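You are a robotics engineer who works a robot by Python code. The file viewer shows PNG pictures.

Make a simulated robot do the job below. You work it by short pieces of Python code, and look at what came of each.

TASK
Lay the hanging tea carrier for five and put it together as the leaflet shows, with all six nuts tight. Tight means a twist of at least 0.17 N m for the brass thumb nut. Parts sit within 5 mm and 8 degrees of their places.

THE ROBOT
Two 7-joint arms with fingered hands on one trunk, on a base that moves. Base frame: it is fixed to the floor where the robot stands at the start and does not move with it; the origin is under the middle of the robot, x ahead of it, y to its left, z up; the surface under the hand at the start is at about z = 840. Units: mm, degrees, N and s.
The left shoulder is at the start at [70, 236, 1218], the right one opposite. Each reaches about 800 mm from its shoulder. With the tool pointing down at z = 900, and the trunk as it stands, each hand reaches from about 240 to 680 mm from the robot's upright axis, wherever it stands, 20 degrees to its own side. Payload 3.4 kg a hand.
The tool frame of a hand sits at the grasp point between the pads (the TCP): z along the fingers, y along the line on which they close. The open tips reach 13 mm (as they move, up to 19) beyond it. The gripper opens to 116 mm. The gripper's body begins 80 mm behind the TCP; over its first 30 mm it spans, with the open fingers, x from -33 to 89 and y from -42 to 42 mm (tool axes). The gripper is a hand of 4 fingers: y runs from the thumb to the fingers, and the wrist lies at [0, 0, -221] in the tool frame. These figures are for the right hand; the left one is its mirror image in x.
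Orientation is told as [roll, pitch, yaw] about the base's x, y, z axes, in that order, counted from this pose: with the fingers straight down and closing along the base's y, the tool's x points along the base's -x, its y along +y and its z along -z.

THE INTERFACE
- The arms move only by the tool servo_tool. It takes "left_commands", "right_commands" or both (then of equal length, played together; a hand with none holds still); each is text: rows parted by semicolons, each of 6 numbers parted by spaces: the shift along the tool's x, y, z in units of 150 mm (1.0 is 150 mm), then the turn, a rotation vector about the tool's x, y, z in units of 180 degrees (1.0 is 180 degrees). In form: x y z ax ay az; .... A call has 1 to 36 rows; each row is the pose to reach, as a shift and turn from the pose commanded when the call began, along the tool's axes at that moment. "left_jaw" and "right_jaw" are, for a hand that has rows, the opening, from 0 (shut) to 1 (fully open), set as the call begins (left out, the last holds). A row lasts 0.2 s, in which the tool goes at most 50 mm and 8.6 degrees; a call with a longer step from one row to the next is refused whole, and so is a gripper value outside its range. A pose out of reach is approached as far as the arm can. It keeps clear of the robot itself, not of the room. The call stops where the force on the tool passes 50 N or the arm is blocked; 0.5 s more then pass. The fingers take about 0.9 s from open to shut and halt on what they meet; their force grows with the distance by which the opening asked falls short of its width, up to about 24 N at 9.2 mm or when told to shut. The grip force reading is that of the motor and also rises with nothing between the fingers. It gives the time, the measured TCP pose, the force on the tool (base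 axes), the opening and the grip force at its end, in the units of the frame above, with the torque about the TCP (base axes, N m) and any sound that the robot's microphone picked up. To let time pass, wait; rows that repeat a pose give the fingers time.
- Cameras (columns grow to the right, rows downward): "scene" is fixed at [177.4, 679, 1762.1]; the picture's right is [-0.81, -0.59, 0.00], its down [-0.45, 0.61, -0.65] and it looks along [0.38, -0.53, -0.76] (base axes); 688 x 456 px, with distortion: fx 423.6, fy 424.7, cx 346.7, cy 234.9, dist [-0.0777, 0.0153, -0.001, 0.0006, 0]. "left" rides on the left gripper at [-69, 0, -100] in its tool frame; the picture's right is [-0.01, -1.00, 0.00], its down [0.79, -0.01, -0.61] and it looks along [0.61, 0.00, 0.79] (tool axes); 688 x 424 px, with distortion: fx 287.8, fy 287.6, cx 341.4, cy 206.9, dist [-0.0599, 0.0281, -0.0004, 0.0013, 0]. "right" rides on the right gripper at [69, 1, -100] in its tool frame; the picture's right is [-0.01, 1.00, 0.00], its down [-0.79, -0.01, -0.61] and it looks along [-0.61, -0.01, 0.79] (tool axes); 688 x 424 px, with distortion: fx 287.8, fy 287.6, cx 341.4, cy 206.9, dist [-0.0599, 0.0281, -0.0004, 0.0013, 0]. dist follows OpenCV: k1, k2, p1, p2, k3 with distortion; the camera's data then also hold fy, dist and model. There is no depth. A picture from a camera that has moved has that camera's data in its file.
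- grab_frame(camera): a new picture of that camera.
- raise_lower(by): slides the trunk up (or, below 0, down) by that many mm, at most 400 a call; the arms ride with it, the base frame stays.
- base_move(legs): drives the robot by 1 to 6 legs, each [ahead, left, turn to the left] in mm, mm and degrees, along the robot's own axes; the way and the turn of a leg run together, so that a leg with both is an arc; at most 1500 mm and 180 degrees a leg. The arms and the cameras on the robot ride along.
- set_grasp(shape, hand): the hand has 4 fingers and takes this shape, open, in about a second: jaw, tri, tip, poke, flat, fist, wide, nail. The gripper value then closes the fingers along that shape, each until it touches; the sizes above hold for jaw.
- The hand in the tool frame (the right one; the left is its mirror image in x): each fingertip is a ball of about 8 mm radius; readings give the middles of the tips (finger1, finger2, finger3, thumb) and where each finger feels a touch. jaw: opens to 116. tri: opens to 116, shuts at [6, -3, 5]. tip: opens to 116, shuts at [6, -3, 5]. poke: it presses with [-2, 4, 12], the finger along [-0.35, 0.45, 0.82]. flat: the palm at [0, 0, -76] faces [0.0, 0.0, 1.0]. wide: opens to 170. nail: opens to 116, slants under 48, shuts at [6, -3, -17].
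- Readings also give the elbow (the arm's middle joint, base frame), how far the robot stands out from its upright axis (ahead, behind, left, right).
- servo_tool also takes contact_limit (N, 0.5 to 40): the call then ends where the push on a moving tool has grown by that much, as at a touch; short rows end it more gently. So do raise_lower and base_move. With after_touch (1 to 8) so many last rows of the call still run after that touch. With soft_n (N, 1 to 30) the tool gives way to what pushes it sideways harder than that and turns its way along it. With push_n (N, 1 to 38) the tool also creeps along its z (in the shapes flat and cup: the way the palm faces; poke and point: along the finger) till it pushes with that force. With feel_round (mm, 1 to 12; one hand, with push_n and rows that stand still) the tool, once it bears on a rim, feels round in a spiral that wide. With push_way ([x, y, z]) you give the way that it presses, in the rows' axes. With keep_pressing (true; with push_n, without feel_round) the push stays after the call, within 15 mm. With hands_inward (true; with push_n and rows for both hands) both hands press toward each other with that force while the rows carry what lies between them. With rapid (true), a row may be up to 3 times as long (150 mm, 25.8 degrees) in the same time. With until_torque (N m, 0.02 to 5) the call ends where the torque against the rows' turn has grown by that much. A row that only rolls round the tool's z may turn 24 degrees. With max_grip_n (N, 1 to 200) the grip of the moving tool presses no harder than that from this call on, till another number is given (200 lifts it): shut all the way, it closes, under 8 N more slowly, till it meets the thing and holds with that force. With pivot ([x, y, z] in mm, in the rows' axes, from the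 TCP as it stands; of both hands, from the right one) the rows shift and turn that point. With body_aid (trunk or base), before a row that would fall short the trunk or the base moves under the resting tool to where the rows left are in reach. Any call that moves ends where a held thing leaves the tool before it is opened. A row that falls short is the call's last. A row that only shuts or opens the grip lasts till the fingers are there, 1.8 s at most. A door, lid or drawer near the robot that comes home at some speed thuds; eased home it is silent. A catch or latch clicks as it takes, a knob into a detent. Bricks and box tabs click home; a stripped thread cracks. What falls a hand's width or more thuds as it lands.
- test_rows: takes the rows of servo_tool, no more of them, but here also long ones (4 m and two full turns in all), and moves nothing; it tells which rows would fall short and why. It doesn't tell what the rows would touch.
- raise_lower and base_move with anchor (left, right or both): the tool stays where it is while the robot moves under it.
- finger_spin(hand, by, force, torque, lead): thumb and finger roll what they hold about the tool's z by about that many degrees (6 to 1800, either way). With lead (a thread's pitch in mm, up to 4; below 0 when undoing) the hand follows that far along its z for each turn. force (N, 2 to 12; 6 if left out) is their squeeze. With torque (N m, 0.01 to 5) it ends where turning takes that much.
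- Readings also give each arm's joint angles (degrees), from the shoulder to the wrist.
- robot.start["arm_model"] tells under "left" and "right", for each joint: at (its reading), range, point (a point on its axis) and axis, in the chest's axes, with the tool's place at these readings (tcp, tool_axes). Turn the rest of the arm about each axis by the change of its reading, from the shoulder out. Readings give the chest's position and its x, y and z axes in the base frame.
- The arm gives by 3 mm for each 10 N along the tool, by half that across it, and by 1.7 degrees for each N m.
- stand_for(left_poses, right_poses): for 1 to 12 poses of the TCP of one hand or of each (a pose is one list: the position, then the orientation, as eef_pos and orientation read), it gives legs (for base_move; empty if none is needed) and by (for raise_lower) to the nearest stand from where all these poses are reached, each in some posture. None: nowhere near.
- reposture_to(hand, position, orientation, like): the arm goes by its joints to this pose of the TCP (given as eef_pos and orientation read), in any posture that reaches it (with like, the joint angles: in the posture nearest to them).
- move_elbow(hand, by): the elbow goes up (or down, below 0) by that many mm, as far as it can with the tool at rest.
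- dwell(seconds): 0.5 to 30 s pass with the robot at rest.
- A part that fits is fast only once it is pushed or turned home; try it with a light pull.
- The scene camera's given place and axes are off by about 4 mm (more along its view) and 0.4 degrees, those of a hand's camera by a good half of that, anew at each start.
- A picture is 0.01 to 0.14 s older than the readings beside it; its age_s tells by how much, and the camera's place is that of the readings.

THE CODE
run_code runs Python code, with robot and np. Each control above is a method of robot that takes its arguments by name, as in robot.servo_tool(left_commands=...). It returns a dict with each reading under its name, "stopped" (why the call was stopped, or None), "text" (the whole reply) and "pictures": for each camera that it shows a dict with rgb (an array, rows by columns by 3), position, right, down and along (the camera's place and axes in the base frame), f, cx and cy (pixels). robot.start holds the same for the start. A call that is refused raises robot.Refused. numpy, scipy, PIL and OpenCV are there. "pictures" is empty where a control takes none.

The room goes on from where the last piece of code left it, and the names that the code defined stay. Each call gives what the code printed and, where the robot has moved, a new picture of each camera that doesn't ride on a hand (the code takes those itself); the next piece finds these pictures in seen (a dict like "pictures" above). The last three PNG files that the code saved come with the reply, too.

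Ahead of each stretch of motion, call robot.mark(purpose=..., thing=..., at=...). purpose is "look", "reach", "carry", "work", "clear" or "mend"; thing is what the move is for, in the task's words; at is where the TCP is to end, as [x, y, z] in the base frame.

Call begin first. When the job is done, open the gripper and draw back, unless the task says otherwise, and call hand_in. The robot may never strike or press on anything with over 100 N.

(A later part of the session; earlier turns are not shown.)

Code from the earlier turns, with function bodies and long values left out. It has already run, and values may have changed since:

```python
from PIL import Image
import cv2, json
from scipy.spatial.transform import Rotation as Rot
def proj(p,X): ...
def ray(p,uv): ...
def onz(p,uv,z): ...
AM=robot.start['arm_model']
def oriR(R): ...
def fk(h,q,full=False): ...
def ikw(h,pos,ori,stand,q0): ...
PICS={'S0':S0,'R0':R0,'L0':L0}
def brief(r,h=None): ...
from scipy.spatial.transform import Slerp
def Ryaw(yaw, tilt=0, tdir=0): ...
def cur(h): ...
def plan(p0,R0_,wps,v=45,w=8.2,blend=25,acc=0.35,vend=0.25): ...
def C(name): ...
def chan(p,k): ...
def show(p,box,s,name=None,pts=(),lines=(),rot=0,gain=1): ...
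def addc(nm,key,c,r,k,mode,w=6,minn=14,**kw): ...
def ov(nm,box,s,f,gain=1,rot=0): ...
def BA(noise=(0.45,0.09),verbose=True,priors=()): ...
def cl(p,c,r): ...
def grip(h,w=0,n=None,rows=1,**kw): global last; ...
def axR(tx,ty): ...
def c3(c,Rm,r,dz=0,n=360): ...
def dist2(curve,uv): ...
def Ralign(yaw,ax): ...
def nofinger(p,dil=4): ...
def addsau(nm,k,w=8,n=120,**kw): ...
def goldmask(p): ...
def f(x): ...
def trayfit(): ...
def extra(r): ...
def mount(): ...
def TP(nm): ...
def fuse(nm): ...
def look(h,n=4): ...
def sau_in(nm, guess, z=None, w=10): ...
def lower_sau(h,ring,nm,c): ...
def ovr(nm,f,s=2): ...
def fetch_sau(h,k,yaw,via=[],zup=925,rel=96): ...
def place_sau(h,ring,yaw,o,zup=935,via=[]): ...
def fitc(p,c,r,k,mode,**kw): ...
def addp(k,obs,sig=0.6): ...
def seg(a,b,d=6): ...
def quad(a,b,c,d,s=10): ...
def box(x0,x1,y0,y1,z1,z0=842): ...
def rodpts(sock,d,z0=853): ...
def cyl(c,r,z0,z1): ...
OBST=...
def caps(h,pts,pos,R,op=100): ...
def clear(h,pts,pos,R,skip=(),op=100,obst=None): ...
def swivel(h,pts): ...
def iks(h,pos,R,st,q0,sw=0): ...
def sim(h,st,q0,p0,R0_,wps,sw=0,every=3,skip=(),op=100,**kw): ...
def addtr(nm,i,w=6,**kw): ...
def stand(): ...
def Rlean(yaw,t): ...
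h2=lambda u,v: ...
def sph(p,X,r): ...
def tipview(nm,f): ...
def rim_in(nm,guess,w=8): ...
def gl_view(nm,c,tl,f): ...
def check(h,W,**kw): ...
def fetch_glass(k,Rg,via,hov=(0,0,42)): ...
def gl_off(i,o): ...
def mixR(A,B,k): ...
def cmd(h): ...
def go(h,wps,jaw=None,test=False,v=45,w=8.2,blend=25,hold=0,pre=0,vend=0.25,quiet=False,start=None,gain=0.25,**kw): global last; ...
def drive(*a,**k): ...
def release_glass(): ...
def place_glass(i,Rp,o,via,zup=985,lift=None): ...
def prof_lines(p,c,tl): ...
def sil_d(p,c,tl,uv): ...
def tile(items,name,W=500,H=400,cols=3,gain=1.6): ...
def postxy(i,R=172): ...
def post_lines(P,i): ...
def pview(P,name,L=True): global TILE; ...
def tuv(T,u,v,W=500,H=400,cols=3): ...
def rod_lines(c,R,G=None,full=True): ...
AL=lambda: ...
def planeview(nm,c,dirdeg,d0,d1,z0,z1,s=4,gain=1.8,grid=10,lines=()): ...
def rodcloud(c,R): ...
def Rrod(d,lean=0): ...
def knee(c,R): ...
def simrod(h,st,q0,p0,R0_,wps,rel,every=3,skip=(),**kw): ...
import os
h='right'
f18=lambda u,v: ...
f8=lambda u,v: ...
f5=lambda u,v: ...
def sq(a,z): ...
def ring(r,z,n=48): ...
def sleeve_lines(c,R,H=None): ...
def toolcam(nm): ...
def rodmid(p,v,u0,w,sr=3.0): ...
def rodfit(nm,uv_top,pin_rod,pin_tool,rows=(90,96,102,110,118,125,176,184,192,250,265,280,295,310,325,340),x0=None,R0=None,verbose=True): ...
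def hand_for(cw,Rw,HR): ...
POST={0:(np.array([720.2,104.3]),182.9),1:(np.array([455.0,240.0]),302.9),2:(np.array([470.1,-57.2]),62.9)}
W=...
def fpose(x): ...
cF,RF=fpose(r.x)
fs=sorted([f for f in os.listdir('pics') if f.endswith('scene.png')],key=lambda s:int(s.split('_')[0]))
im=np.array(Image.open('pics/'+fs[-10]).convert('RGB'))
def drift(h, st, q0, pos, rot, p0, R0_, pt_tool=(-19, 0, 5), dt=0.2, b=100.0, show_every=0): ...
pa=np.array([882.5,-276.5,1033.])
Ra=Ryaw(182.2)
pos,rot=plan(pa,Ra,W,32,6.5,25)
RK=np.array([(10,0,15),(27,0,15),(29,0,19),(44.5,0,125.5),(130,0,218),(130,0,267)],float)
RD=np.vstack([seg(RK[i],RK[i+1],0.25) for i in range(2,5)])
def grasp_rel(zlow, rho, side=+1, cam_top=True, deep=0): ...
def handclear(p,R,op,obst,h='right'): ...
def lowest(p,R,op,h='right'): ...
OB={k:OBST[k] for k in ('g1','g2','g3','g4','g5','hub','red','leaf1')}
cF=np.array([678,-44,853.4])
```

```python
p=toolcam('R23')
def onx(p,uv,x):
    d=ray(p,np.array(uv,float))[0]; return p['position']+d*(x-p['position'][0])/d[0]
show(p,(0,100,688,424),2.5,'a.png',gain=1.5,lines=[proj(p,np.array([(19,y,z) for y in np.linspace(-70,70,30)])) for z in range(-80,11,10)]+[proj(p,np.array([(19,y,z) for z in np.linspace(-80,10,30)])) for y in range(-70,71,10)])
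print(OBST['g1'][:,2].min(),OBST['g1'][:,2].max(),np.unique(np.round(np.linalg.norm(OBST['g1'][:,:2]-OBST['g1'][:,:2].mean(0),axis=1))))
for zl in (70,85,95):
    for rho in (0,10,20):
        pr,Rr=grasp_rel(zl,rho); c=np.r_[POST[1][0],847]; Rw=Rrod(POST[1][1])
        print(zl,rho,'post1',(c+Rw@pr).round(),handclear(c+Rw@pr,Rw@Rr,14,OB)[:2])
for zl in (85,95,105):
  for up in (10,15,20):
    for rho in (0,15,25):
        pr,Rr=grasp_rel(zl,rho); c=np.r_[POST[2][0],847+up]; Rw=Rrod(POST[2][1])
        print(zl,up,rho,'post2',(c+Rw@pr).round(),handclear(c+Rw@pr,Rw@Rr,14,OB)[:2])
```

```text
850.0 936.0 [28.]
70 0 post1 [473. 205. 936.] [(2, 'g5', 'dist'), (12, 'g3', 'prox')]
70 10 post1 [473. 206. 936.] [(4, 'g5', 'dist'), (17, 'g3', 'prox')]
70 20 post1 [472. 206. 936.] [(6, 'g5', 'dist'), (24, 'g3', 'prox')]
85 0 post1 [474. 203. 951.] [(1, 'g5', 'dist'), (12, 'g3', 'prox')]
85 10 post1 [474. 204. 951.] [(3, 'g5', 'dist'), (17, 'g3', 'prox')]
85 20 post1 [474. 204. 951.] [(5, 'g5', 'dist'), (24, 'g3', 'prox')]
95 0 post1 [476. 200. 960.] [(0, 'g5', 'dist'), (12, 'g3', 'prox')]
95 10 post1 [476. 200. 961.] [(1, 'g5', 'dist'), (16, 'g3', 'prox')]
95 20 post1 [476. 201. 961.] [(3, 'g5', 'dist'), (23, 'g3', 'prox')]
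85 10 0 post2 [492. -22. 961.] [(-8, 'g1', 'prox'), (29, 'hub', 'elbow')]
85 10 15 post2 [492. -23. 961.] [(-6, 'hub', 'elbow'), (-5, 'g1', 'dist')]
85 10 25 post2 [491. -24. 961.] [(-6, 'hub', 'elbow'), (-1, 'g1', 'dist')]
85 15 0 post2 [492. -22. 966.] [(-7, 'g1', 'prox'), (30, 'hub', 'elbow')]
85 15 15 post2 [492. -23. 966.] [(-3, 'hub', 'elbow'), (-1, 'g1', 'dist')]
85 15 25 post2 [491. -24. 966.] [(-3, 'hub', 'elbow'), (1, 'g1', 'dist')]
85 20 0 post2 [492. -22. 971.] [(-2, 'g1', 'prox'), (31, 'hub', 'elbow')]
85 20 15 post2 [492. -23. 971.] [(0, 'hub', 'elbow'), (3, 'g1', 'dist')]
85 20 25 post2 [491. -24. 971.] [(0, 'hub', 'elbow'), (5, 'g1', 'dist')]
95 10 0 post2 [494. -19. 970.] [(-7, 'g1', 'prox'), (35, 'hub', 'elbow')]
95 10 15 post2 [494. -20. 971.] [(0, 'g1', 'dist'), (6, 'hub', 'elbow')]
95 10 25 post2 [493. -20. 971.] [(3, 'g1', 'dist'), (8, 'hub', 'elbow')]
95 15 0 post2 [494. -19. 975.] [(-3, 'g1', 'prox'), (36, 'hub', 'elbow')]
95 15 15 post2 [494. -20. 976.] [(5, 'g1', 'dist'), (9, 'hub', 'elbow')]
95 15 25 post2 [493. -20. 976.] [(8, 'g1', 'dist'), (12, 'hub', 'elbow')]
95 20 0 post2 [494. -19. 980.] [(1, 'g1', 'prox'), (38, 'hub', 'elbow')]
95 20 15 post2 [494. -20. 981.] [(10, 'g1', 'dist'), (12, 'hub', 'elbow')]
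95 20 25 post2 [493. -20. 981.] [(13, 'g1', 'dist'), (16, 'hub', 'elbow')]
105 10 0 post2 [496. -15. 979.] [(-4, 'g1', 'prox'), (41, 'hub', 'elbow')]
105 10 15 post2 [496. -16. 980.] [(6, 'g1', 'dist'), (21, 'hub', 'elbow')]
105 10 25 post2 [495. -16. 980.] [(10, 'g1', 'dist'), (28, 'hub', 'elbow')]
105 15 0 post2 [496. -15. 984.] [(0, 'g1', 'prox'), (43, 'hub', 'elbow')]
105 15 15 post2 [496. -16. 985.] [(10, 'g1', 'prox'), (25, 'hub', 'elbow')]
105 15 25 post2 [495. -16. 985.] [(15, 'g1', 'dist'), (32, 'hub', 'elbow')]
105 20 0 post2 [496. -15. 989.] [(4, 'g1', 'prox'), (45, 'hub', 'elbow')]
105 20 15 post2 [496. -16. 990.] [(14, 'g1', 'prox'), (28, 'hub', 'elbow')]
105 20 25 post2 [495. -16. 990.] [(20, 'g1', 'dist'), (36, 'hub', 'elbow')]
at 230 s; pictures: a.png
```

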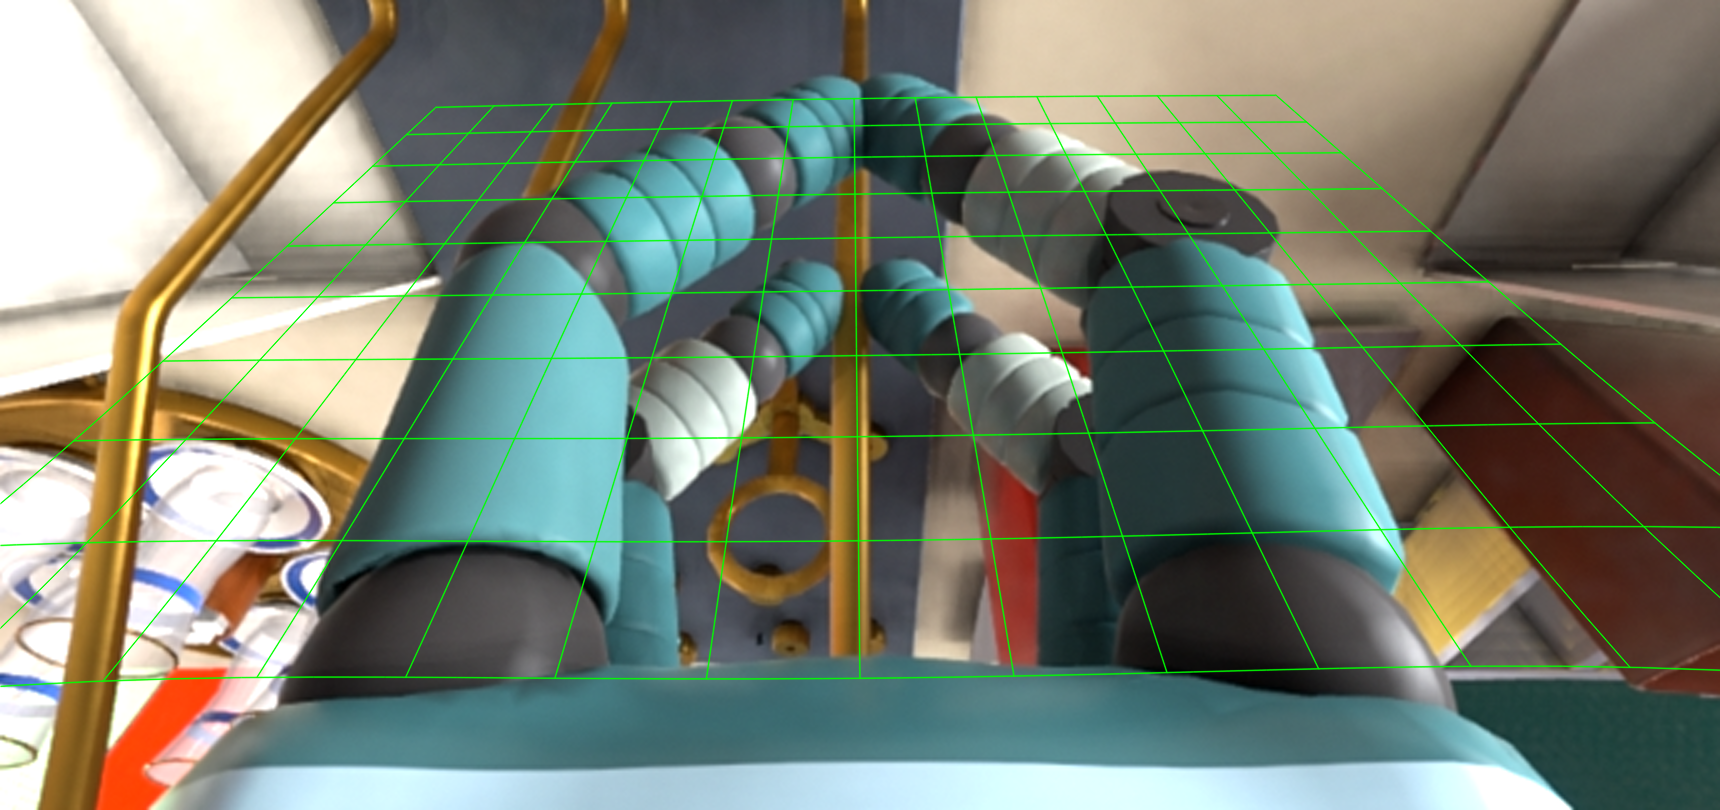

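```python
OBST.pop('rod3',None)
RG=np.array(AM['right']['range'])
def path_rod(c0,R0,c1,R1,n=12,lift=45):
    sl=Slerp([0,1],Rot.from_matrix([R0,R1])); out=[]
    for s in np.linspace(0,1,n):
        out.append((c0+(c1-c0)*s+np.array([0,0,lift*np.sin(np.pi*s)**0.7*(1-s)]),sl(s).as_matrix()))
    return out
def trial(hh,st,zl,rho,cam_top,post,seeds,verbose=False):
    pr,Rr=grasp_rel(zl,rho,+1,cam_top if hh=='right' else not cam_top)
    P=path_rod(cF,RF,np.r_[POST[post][0],900],Rrod(POST[post][1]))+[(np.r_[POST[post][0],847],Rrod(POST[post][1]))]
    best=None; rg=np.array(AM[hh]['range'])
    for q in seeds:
        Q=[];E=[];Cl=[]
        for c,R in P:
            p,Rt=c+R@pr,R@Rr; q,e,pts=ikw(hh,p,Rt,st,q); Q.append(q); E.append(e)
            if e>3: break
            if verbose: print(p.round(),q.round(),pts[3].round(),pts[5].round(),clear(hh,pts,p,Rt,op=6)[:2])
        if max(E)<3:
            Q=np.array(Q); m=np.minimum(Q-rg[:,0],rg[:,1]-Q).min(); 
            if best is None or m>best[0]: best=(m,Q)
    return best
seeds=[np.array([60,90,-80,110,-85,80,j7]) for j7 in (-120,0,120)]
import time; t0=time.time()
for st in [(113,-169,66.7,1319),(113,-169,66.7,1200),(60,-169,30,1250),(100,-169,0,1250),(100,-50,0,1250),(100,-300,30,1250),(100,-400,60,1250),(100,100,0,1250)]:
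    for ct in (True,False):
        b=trial('right',st,150,10,ct,2,seeds)
        print(st,ct,None if b is None else (round(b[0]),b[1][0].round(),b[1][-1].round()))
print(time.time()-t0)
```

```text
(113, -169, 66.7, 1319) True (0, array([  87.,  113., -146.,  129., -131.,   38.,  172.]), array([ 10.,  86., -62.,  91.,   3.,  73., 171.]))
(113, -169, 66.7, 1319) False (6, array([  36.,  102., -104.,  129., -140.,   26.,   15.]), array([ 42.,  86., -96.,  91.,   5.,  73., -12.]))
(113, -169, 66.7, 1200) True None
(113, -169, 66.7, 1200) False None
(60, -169, 30, 1250) True None
(60, -169, 30, 1250) False (21, array([  60.,   60.,  -86.,  109., -106.,   66.,  -25.]), array([ 59.,  28., -71.,  49., -31.,  94.,  27.]))
(100, -169, 0, 1250) True None
(100, -169, 0, 1250) False None
(100, -50, 0, 1250) True None
(100, -50, 0, 1250) False None
(100, -300, 30, 1250) True None
(100, -300, 30, 1250) False None
(100, -400, 60, 1250) True (0, array([  95.,   57., -128.,  109.,  -98.,   47., -172.]), array([  63.,   44.,  -84.,   56.,   -9.,   71., -158.]))
(100, -400, 60, 1250) False (35, array([  60.,   63.,  -86.,  109., -109.,   63.,    3.]), array([ 51.,  41., -60.,  56., -28.,  74.,  30.]))
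(100, 100, 0, 1250) True None
(100, 100, 0, 1250) False (0, array([ 59.,  60., -83., 102., -99.,  72., -64.]), array([  78.,   15., -122.,   39.,   -3.,  115.,    4.]))
4.084697246551514
at 230 s; pictures: none, as the robot has not moved
```

```python
def margin(hh,q): rg=np.array(AM[hh]['range']); m=np.minimum(q-rg[:,0],rg[:,1]-q); return m
cS={1:np.r_[908.6,-135.6,853.],2:np.r_[911.6,-205.9,853.]}
def reach(hh,st,p,R,seeds):
    best=None
    for s in seeds:
        q,e,pts=ikw(hh,p,R,st,s)
        if e<2:
            m=margin(hh,q); m[3]=min(m[3],q[3]-15); m=m.min()
            if best is None or m>best[0]: best=(round(m),q.round().tolist())
    return best
seeds2=[np.array([70,90,-90,80,j5,70,j7]) for j5 in (-85,-10) for j7 in (-90,60)]
for st in [(120,-260,66.7,1250),(120,-300,66.7,1250),(120,-340,66.7,1250),(120,-300,66.7,1319),(120,-340,66.7,1290),(115,-300,55,1270),(130,-380,75,1270)]:
    b=trial('right',st,150,10,False,2,seeds); print(st,'fallen',None if b is None else (round(b[0]),b[1][0].round(),b[1][-1].round()))
    print('   knee2',reach('right',st,(881,-208,982),Ryaw(182),seeds2),'post1',reach('right',st,(471,217,978),Ryaw(303),seeds2))
    for ct in (True,False):
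        pr,Rr=grasp_rel(150,10,-1,ct); R1=Rrod(182,2); R0w=Rrod(POST[0][1])
        print('   side',ct,reach('right',st,cS[1]+R1@pr,R1@Rr,seeds2),'post0',reach('right',st,np.r_[POST[0][0],847]+R0w@pr,R0w@Rr,seeds2))
p=C('S12'); print([onz(p,np.array([665.,237]),z).round() for z in (0,500,900)])
```

```text
(120, -260, 66.7, 1250) fallen (5, array([  47.,  100.,  -92.,  137., -120.,   46.,    8.]), array([ 51.,  84., -88.,  97.,   1.,  64.,   7.]))
   knee2 (33, [99.0, 90.0, -108.0, 62.0, -86.0, 82.0, -54.0]) post1 (34, [89.0, 22.0, -99.0, 64.0, -86.0, 81.0, -104.0])
   side True (32, [53.0, 91.0, -110.0, 54.0, 39.0, 83.0, 94.0]) post0 (44, [60.0, 85.0, -97.0, 100.0, 50.0, 33.0, 71.0])
   side False (32, [44.0, 91.0, -101.0, 54.0, 40.0, 83.0, -86.0]) post0 (44, [60.0, 85.0, -98.0, 100.0, 50.0, 33.0, -109.0])
(120, -300, 66.7, 1250) fallen (10, array([  51.,   92.,  -90.,  132., -117.,   51.,    9.]), array([ 49.,  77., -81.,  91.,  -2.,  63.,  12.]))
   knee2 (34, [100.0, 84.0, -112.0, 58.0, -83.0, 81.0, -51.0]) post1 (27, [88.0, 10.0, -100.0, 42.0, -83.0, 82.0, -114.0])
   side True (38, [55.0, 90.0, -106.0, 56.0, 36.0, 77.0, 96.0]) post0 (49, [58.0, 79.0, -93.0, 95.0, 49.0, 29.0, 73.0])
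   side False (38, [43.0, 90.0, -94.0, 56.0, 36.0, 77.0, -84.0]) post0 (49, [56.0, 79.0, -90.0, 95.0, 49.0, 29.0, -106.0])
(120, -340, 66.7, 1250) fallen (16, array([  53.,   84.,  -87.,  127., -115.,   55.,   10.]), array([ 46.,  69., -73.,  84.,  -8.,  63.,  18.]))
   knee2 (32, [100.0, 76.0, -115.0, 53.0, -79.0, 79.0, -50.0]) post1 None
   side True (41, [56.0, 87.0, -103.0, 56.0, 34.0, 72.0, 97.0]) post0 (56, [40.0, 70.0, -66.0, 88.0, 31.0, 23.0, 87.0])
   side False (41, [57.0, 87.0, -104.0, 56.0, 34.0, 72.0, -83.0]) post0 (56, [42.0, 71.0, -69.0, 88.0, 33.0, 23.0, -94.0])
(120, -300, 66.7, 1319) fallen (18, array([  45.,   83.,  -94.,  122., -126.,   43.,   13.]), array([ 42.,  68., -81.,  79.,  -2.,  66.,   4.]))
   knee2 (38, [68.0, 80.0, -87.0, 53.0, -81.0, 72.0, -53.0]) post1 (19, [82.0, 5.0, -103.0, 34.0, -83.0, 75.0, -118.0])
   side True (21, [43.0, 73.0, -111.0, 36.0, 51.0, 87.0, 92.0]) post0 (61, [33.0, 69.0, -70.0, 83.0, 39.0, 33.0, 75.0])
   side False (21, [26.0, 74.0, -81.0, 36.0, 37.0, 84.0, -85.0]) post0 (61, [43.0, 70.0, -83.0, 83.0, 47.0, 35.0, -109.0])
(120, -340, 66.7, 1290) fallen (20, array([  49.,   80.,  -90.,  121., -120.,   51.,   11.]), array([ 43.,  64., -73.,  78.,  -8.,  65.,  13.]))
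   knee2 (35, [74.0, 75.0, -87.0, 50.0, -85.0, 78.0, -51.0]) post1 None
   side True (32, [18.0, 78.0, -60.0, 47.0, 25.0, 74.0, 99.0]) post0 (62, [36.0, 65.0, -65.0, 82.0, 29.0, 27.0, 85.0])
   side False (32, [33.0, 79.0, -81.0, 47.0, 33.0, 75.0, -84.0]) post0 (62, [38.0, 66.0, -69.0, 82.0, 33.0, 27.0, -97.0])
(115, -300, 55, 1270) fallen (22, array([  52.,   72.,  -87.,  121., -117.,   58.,    4.]), array([ 45.,  53., -66.,  76., -22.,  69.,  24.]))
   knee2 (25, [79.0, 58.0, -85.0, 40.0, -91.0, 83.0, -55.0]) post1 None
   side True (27, [58.0, 69.0, -99.0, 42.0, 25.0, 75.0, 103.0]) post0 (64, [44.0, 55.0, -67.0, 80.0, 6.0, 25.0, 105.0])
   side False (28, [42.0, 68.0, -70.0, 43.0, 9.0, 74.0, -72.0]) post0 (64, [44.0, 55.0, -67.0, 80.0, 5.0, 25.0, -75.0])
(130, -380, 75, 1270) fallen (17, array([  50.,   87.,  -90.,  125., -118.,   50.,   16.]), array([ 46.,  74., -79.,  83.,   2.,  61.,   9.]))
   knee2 (37, [92.0, 86.0, -107.0, 57.0, -82.0, 78.0, -47.0]) post1 None
   side True (36, [52.0, 90.0, -111.0, 58.0, 47.0, 75.0, 90.0]) post0 (57, [36.0, 75.0, -68.0, 87.0, 49.0, 27.0, 72.0])
   side False (40, [42.0, 90.0, -101.0, 58.0, 47.0, 75.0, -90.0]) post0 (57, [49.0, 76.0, -84.0, 87.0, 56.0, 29.0, -112.0])
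[array([ -431., -1642.,     0.]), array([-258., -982.,  500.]), array([-120., -453.,  900.])]
at 230 s; pictures: none, as the robot has not moved
```

```python
a=show(C('S12'),(540,150,688,330),5,None,gain=1.3); b=show(C('R25'),(0,200,180,380),5,None,gain=1.5)
Image.fromarray(np.hstack([a,b])).save('a.png')
im=np.array(Image.open('scene0.png').convert('RGB')); Image.fromarray(cv2.resize(im,None,fx=2,fy=2,interpolation=cv2.INTER_CUBIC)).save('b.png')
print([onz(C('R25'),np.array([98.5,266.5]),z).round() for z in (0,300,600,900)])
```

```text
[array([ -147., -1686.,     0.]), array([    6., -1169.,   300.]), array([ 159., -653.,  600.]), array([ 312., -137.,  900.])]
at 230 s; pictures: a.png
```

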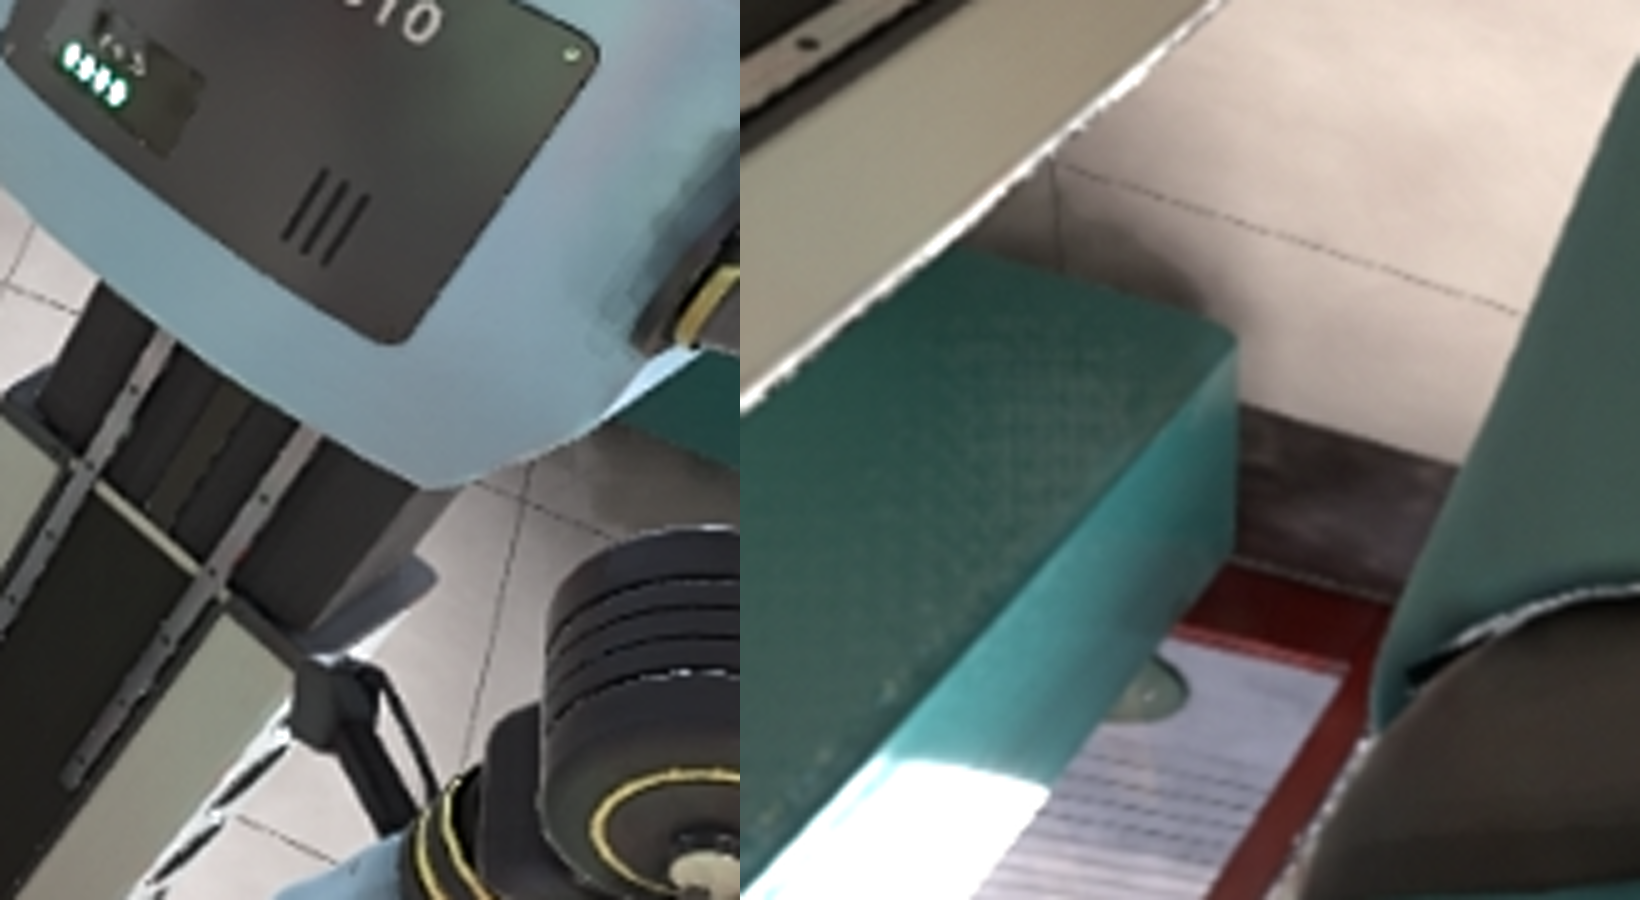

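```python
robot.mark(purpose='mend',thing='fallen carrier arm',at=[527,-138,864])
last=robot.set_grasp(shape='nail',hand='right'); brief(last,h); print(last['right_fingertips'])
drive(116,-285,66.7)
print(stand(),cur(h)[0],oriR(cur(h)[1]))
pc,Rc=cur(h)
W=[((500,-20,1030),Ryaw(262)),((527,-138,985),Ryaw(200)),((527,-138,935),Ryaw(196))]
q=sim(h,stand(),np.array(last['right_joint angles']),pc,Rc,W,every=2,op=60)
check(h,W)
```

```text
t 231.2 stopped None base [113.0, -168.9, 66.7] chest z 1322.2
right [470.7, 216.5, 1040.6] [-0.4, -0.7, -57.7] F [-0.3, 0.5, -0.3] T [-0.02, 0.04, 0.03] w 114.5 g 0.1 q [79.8, 41.6, -87.0, 94.3, -97.6, 87.4, -93.1]
[[19.2, 62.1, 6.3], [-19.1, 56.7, 8.1], [-19.5, -60.5, 6.2], [18.8, -64.5, 5.6]]
leg [-105.44  -48.68] 0.0
t 233.3 stopped None base [117.5, -281.4, 66.6] chest z 1322.3
left [15.2, 135.4, 1151.2] [0.2, 0.0, -50.8] F [0.3, 0.2, 0.6] T [0.0, -0.03, 0.03] w 62.5 g 0.1 q [54.2, 72.2, -40.9, 134.3, 92.5, -107.4, 30.5]
right [473.3, 100.6, 1040.6] [-0.4, -0.7, -57.5] F [0.0, -1.0, 1.1] T [0.0, -0.01, 0.02] w 115.3 g 0.0 q [79.8, 41.7, -87.0, 94.4, -97.6, 87.4, -93.1]
(117.5, -281.4, 66.6, 1322.3) [ 473.3  100.6 1040.6] [ -0.4  -0.7 -57.5]
0 [ 475.   92. 1040.] -60 [ 83.  44. -92.  97. -96.  85. -89.] e 0.0 sw 0 [ 602. -180. 1295.] [(89, 'g3', 'dist'), (92, 'g5', 'dist')]
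2 [ 484.   52. 1036.] -74 [ 82.  52. -92. 107. -97.  84. -74.] e 0.0 sw 0 [ 619. -217. 1295.] [(86, 'g1', 'dist'), (86, 'g3', 'dist')]
4 [ 495.    5. 1032.] -90 [ 81.  62. -92. 117. -99.  83. -58.] e 0.0 sw 1 [ 632. -264. 1297.] [(82, 'g1', 'dist'), (90, 'g3', 'dist')]
6 [ 503.  -35. 1024.] -106 [  74.   71.  -88.  125. -102.   83.  -43.] e 0.0 sw 0 [ 636. -306. 1291.] [(76, 'g1', 'dist'), (100, 'g3', 'dist')]
8 [ 510.  -65. 1013.] -122 [  64.   77.  -81.  129. -105.   81.  -29.] e 0.0 sw 0 [ 634. -338. 1288.] [(68, 'g1', 'dist'), (110, 'g3', 'dist')]
10 [ 517.  -95. 1001.] -138 [  41.   83.  -61.  133. -108.   80.  -15.] e 0.0 sw 1 [ 628. -372. 1286.] [(65, 'g1', 'dist'), (129, 'g3', 'dist')]
12 [ 524. -126.  990.] -153 [  15.   90.  -41.  136. -109.   73.   -1.] e 0.0 sw 7 [ 624. -396. 1310.] [(75, 'g1', 'dist'), (132, 'hub', 'dist')]
14 [ 527. -138.  946.] -163 [ -27.   79.   -5.  133. -119.   74.    5.] e 0.2 sw 0 [ 610. -416. 1263.] [(71, 'g1', 'dist'), (111, 'hub', 'prox')]
15 [ 527. -138.  935.] -164 [ -23.   78.  -10.  131. -121.   74.    5.] e 0.0 sw 0 [ 609. -414. 1256.] [(66, 'g1', 'prox'), (107, 'hub', 'prox')]
at 233 s; pictures: scene
```

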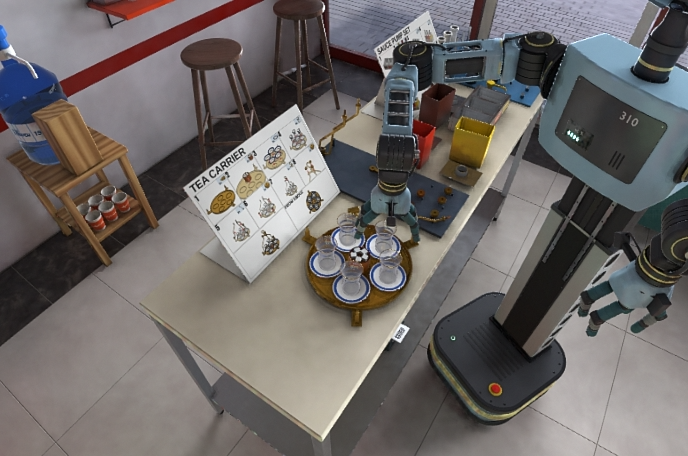

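```python
n1=look('right'); print(n1)
go(h,W,jaw=20)
print(last['right_fingertips'],last['right_grip_width'])
nm=look('right'); pt,Rt=TP(nm); print(nm,pt,oriR(Rt))
L=sleeve_lines(cF,RF)
show(C(nm),(0,0,688,424),2.4,'a.png',gain=1.3,lines=[proj(C(nm),l) for l in L])
show(C(n1),(0,0,688,424),2.4,'b.png',gain=1.3,lines=[proj(C(n1),l) for l in L])
```

```text
R26
t 237.6 stopped None base [117.5, -281.4, 66.6] chest z 1322.4
right [527.7, -138.0, 935.0] [-0.2, -0.1, -164.0] F [-0.3, -0.4, -0.2] T [-0.02, 0.0, 0.03] w 20.5 g 0.0 q [57.1, 87.4, -93.1, 131.0, -116.6, 64.4, 10.3]
  err [ 0.7  0.  -0. ]
[[18.9, 18.0, -18.2], [-18.9, 17.3, -17.8], [-19.1, -18.1, -17.9], [18.8, -17.4, -16.6]] 20.5
R27 [ 529.46 -138.48  935.1 ] [  -0.21   -0.08 -163.91]
at 238 s; pictures: scene, a.png, b.png
```

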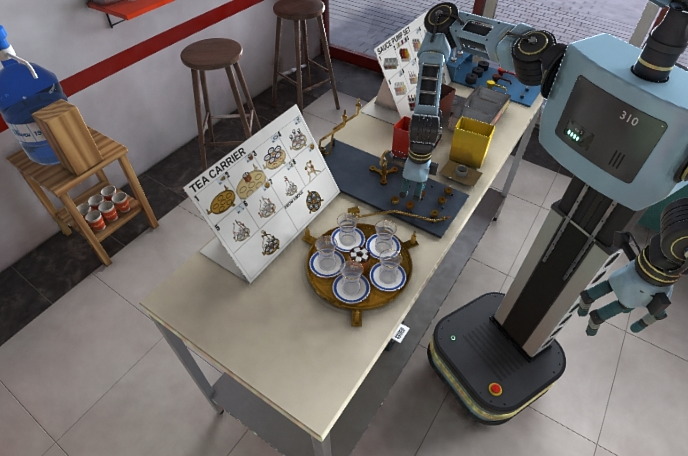

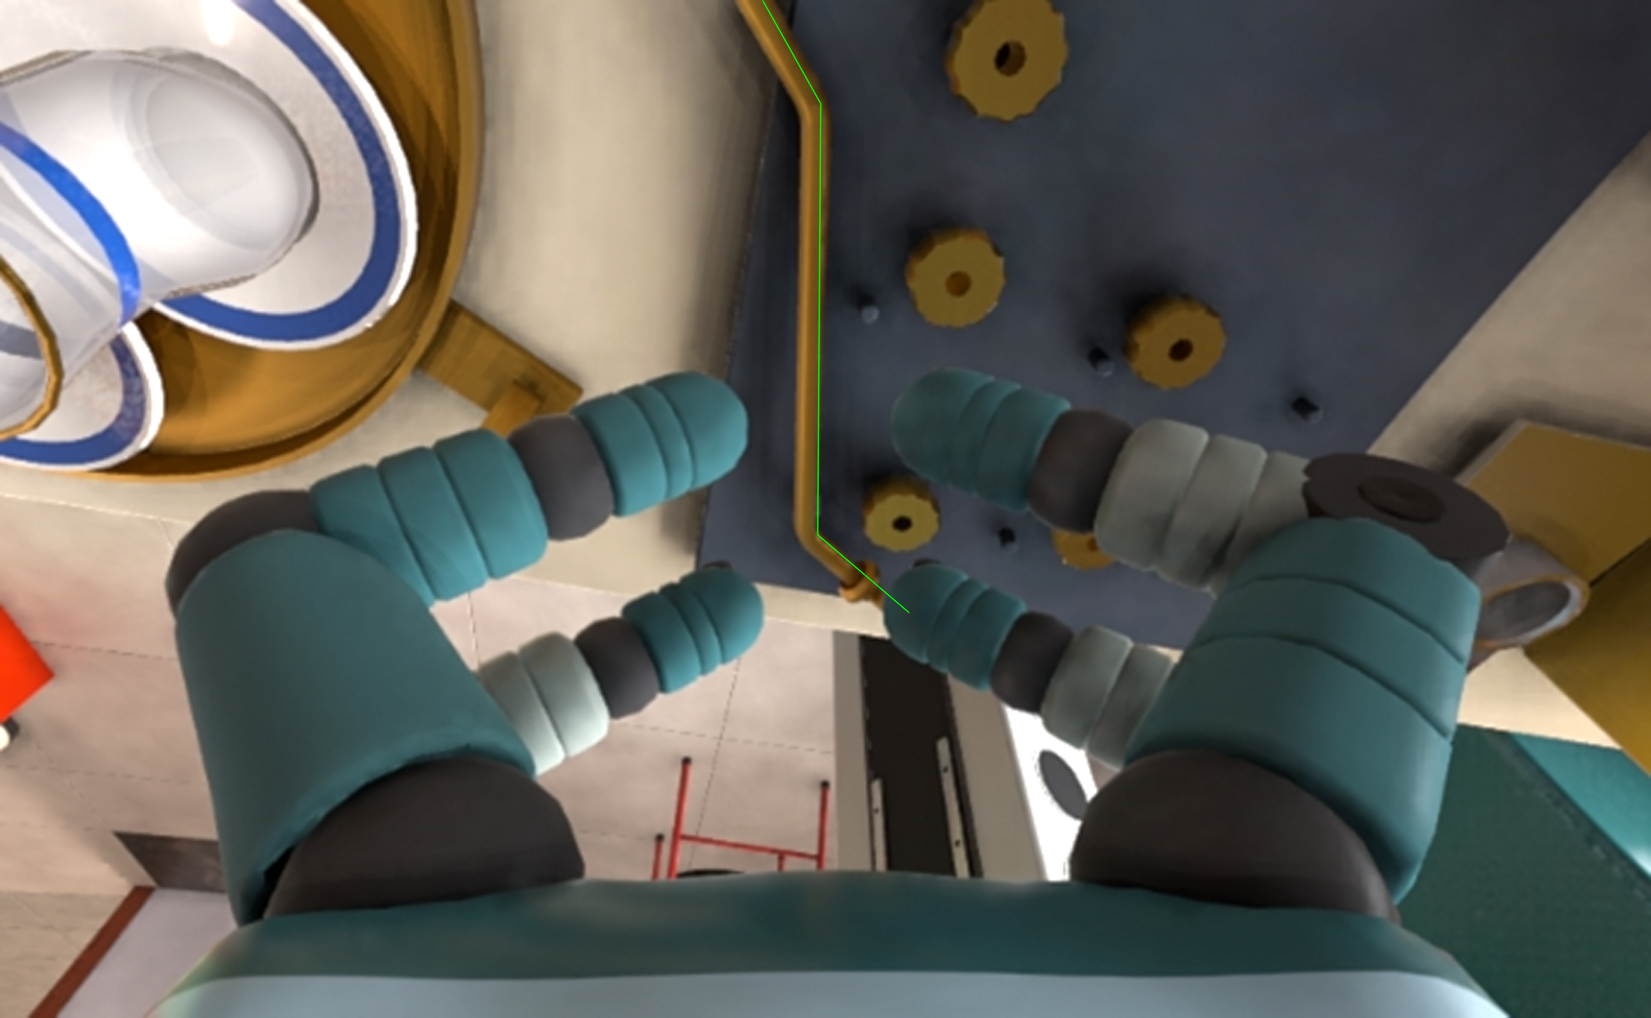

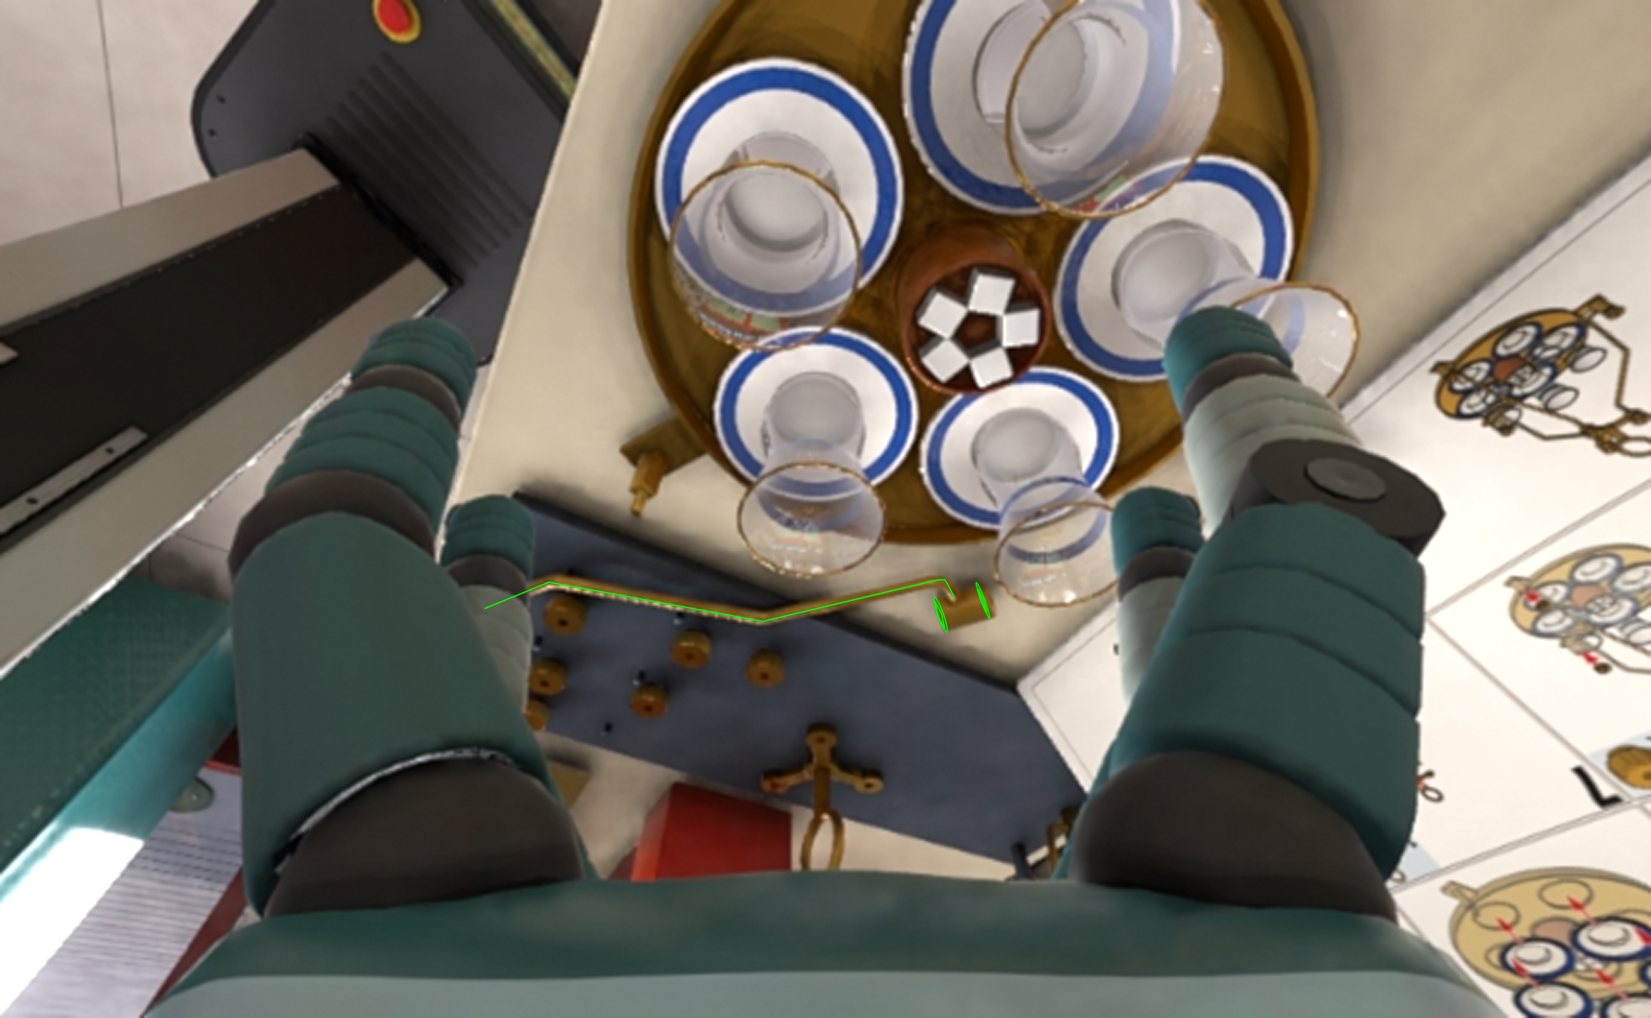

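```python
def reg(a,b,box,mode=cv2.MOTION_TRANSLATION):
    x0,y0,x1,y1=box; g=lambda n:cv2.GaussianBlur(PICS[n]['flt'].astype(np.float32).mean(2),(0,0),0.8)
    A,B=g(a),g(b); M=np.array([[1,0,x0],[0,1,y0]],np.float32)
    cc,M=cv2.findTransformECC(A[y0:y1,x0:x1],B,M,mode,(3,200,1e-7),None,1); return np.round(M[:,2]-[x0,y0],3),round(cc,3)
boxes={'rod2 sleeve':(210,40,265,95),'mat corner':(365,5,405,40),'rod3 sleeve':(320,40,362,90),'far L tip':(300,200,336,245),'far R tip':(348,200,385,245),'near L':(300,125,338,175),'near R':(348,125,390,175),'tray':(0,230,90,330)}
for a,b in (('R20','R21'),('R22','R23'),('R23','R24'),('R19','R20')):
    print(a,b)
    for k,bx in boxes.items():
        try: print('   ',k,reg(a,b,bx))
        except Exception as e: print('   ',k,'-')
ims=[show(C(k),(305,190,385,260),10,None,gain=1.8) for k in ('R20','R21','R23','R24')]
Image.fromarray(np.vstack([np.hstack(ims[:2]),np.hstack(ims[2:])])).save('a.png')
```

```text
R20 R21
    rod2 sleeve (array([-0.14,  0.14]), 0.995)
    mat corner (array([-0.12,  0.33]), 1.0)
    rod3 sleeve (array([-0.08,  0.21]), 0.992)
    far L tip (array([0., 0.]), 1.0)
    far R tip (array([-0.05, -0.01]), 1.0)
    near L (array([0.01, 0.04]), 1.0)
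    near R (array([-0.04,  0.01]), 1.0)
    tray (array([-0.15,  0.14]), 0.998)
R22 R23
    rod2 sleeve (array([-0.19,  0.11]), 0.995)
    mat corner (array([-0.11,  0.29]), 1.0)
    rod3 sleeve (array([-0.5 ,  0.09]), 0.983)
    far L tip (array([ 9.67, -1.78]), 0.957)
    far R tip (array([-14.7 ,   2.33]), 0.855)
    near L -
    near R (array([-4.02, 12.02]), 0.744)
    tray (array([-0.5,  0.3]), 0.988)
R23 R24
    rod2 sleeve -
    mat corner (array([-9.13, -2.76]), 0.998)
    rod3 sleeve (array([-2.16,  2.56]), 0.853)
    far L tip (array([-0.13, -0.31]), 0.959)
    far R tip (array([-0.45, -0.07]), 0.95)
    near L (array([ 0.01, -0.01]), 0.997)
    near R (array([-0.74, -0.4 ]), 0.939)
    tray -
R19 R20
    rod2 sleeve (array([0.17, 2.6 ]), 0.983)
    mat corner (array([-0.04,  2.17]), 0.998)
    rod3 sleeve (array([-0.06,  2.75]), 0.97)
    far L tip -
    far R tip -
    near L -
    near R -
    tray (array([0.49, 2.05]), 0.989)
at 238 s; pictures: a.png
```

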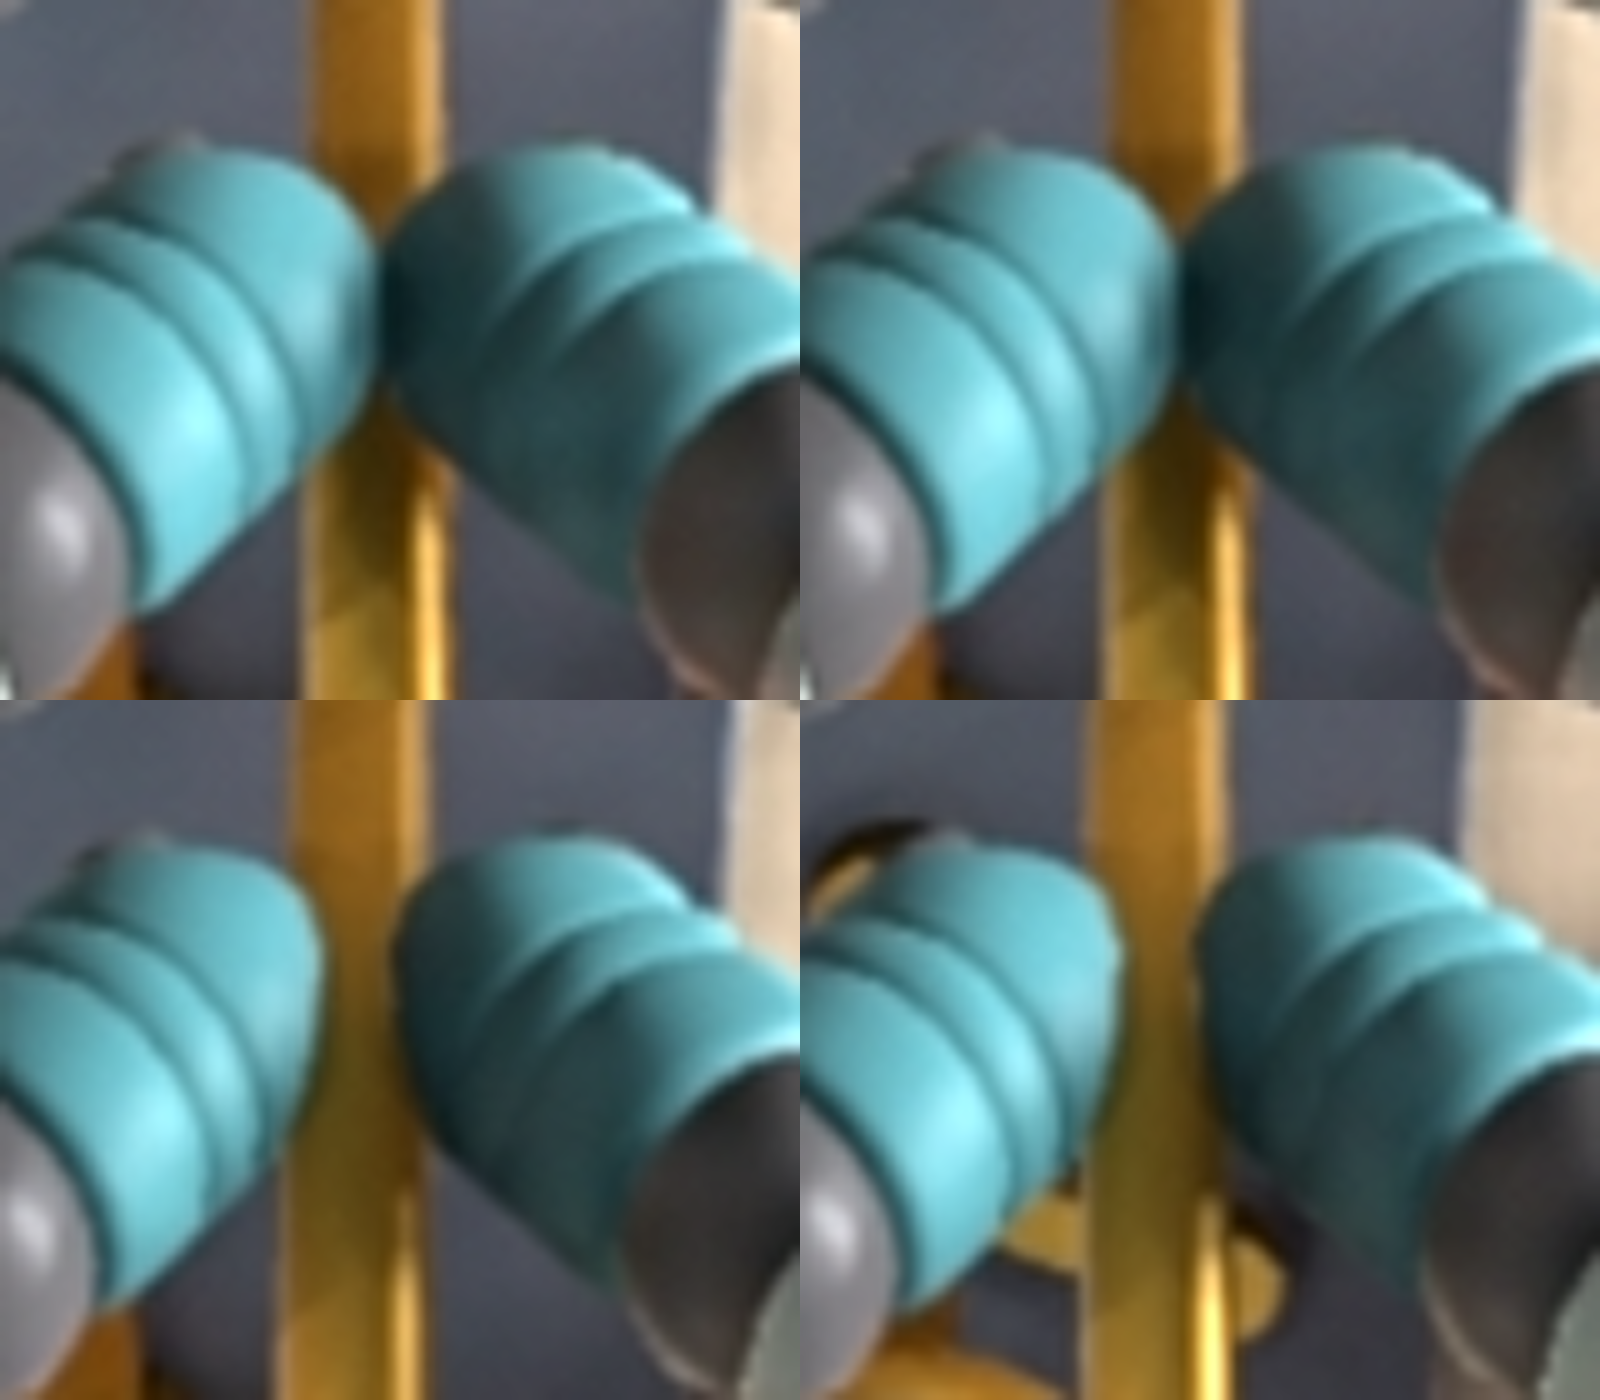

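```python
s=look('scene',8); print(s)
show(C('R27'),(290,0,580,280),5,'a.png',gain=1.6)
show(C('R26'),(200,220,430,320),7,'b.png',gain=1.6)
show(C(s),(335,180,475,240),12,'c.png',gain=1.3)
```

```text
S13
at 238 s; pictures: a.png, b.png, c.png
```

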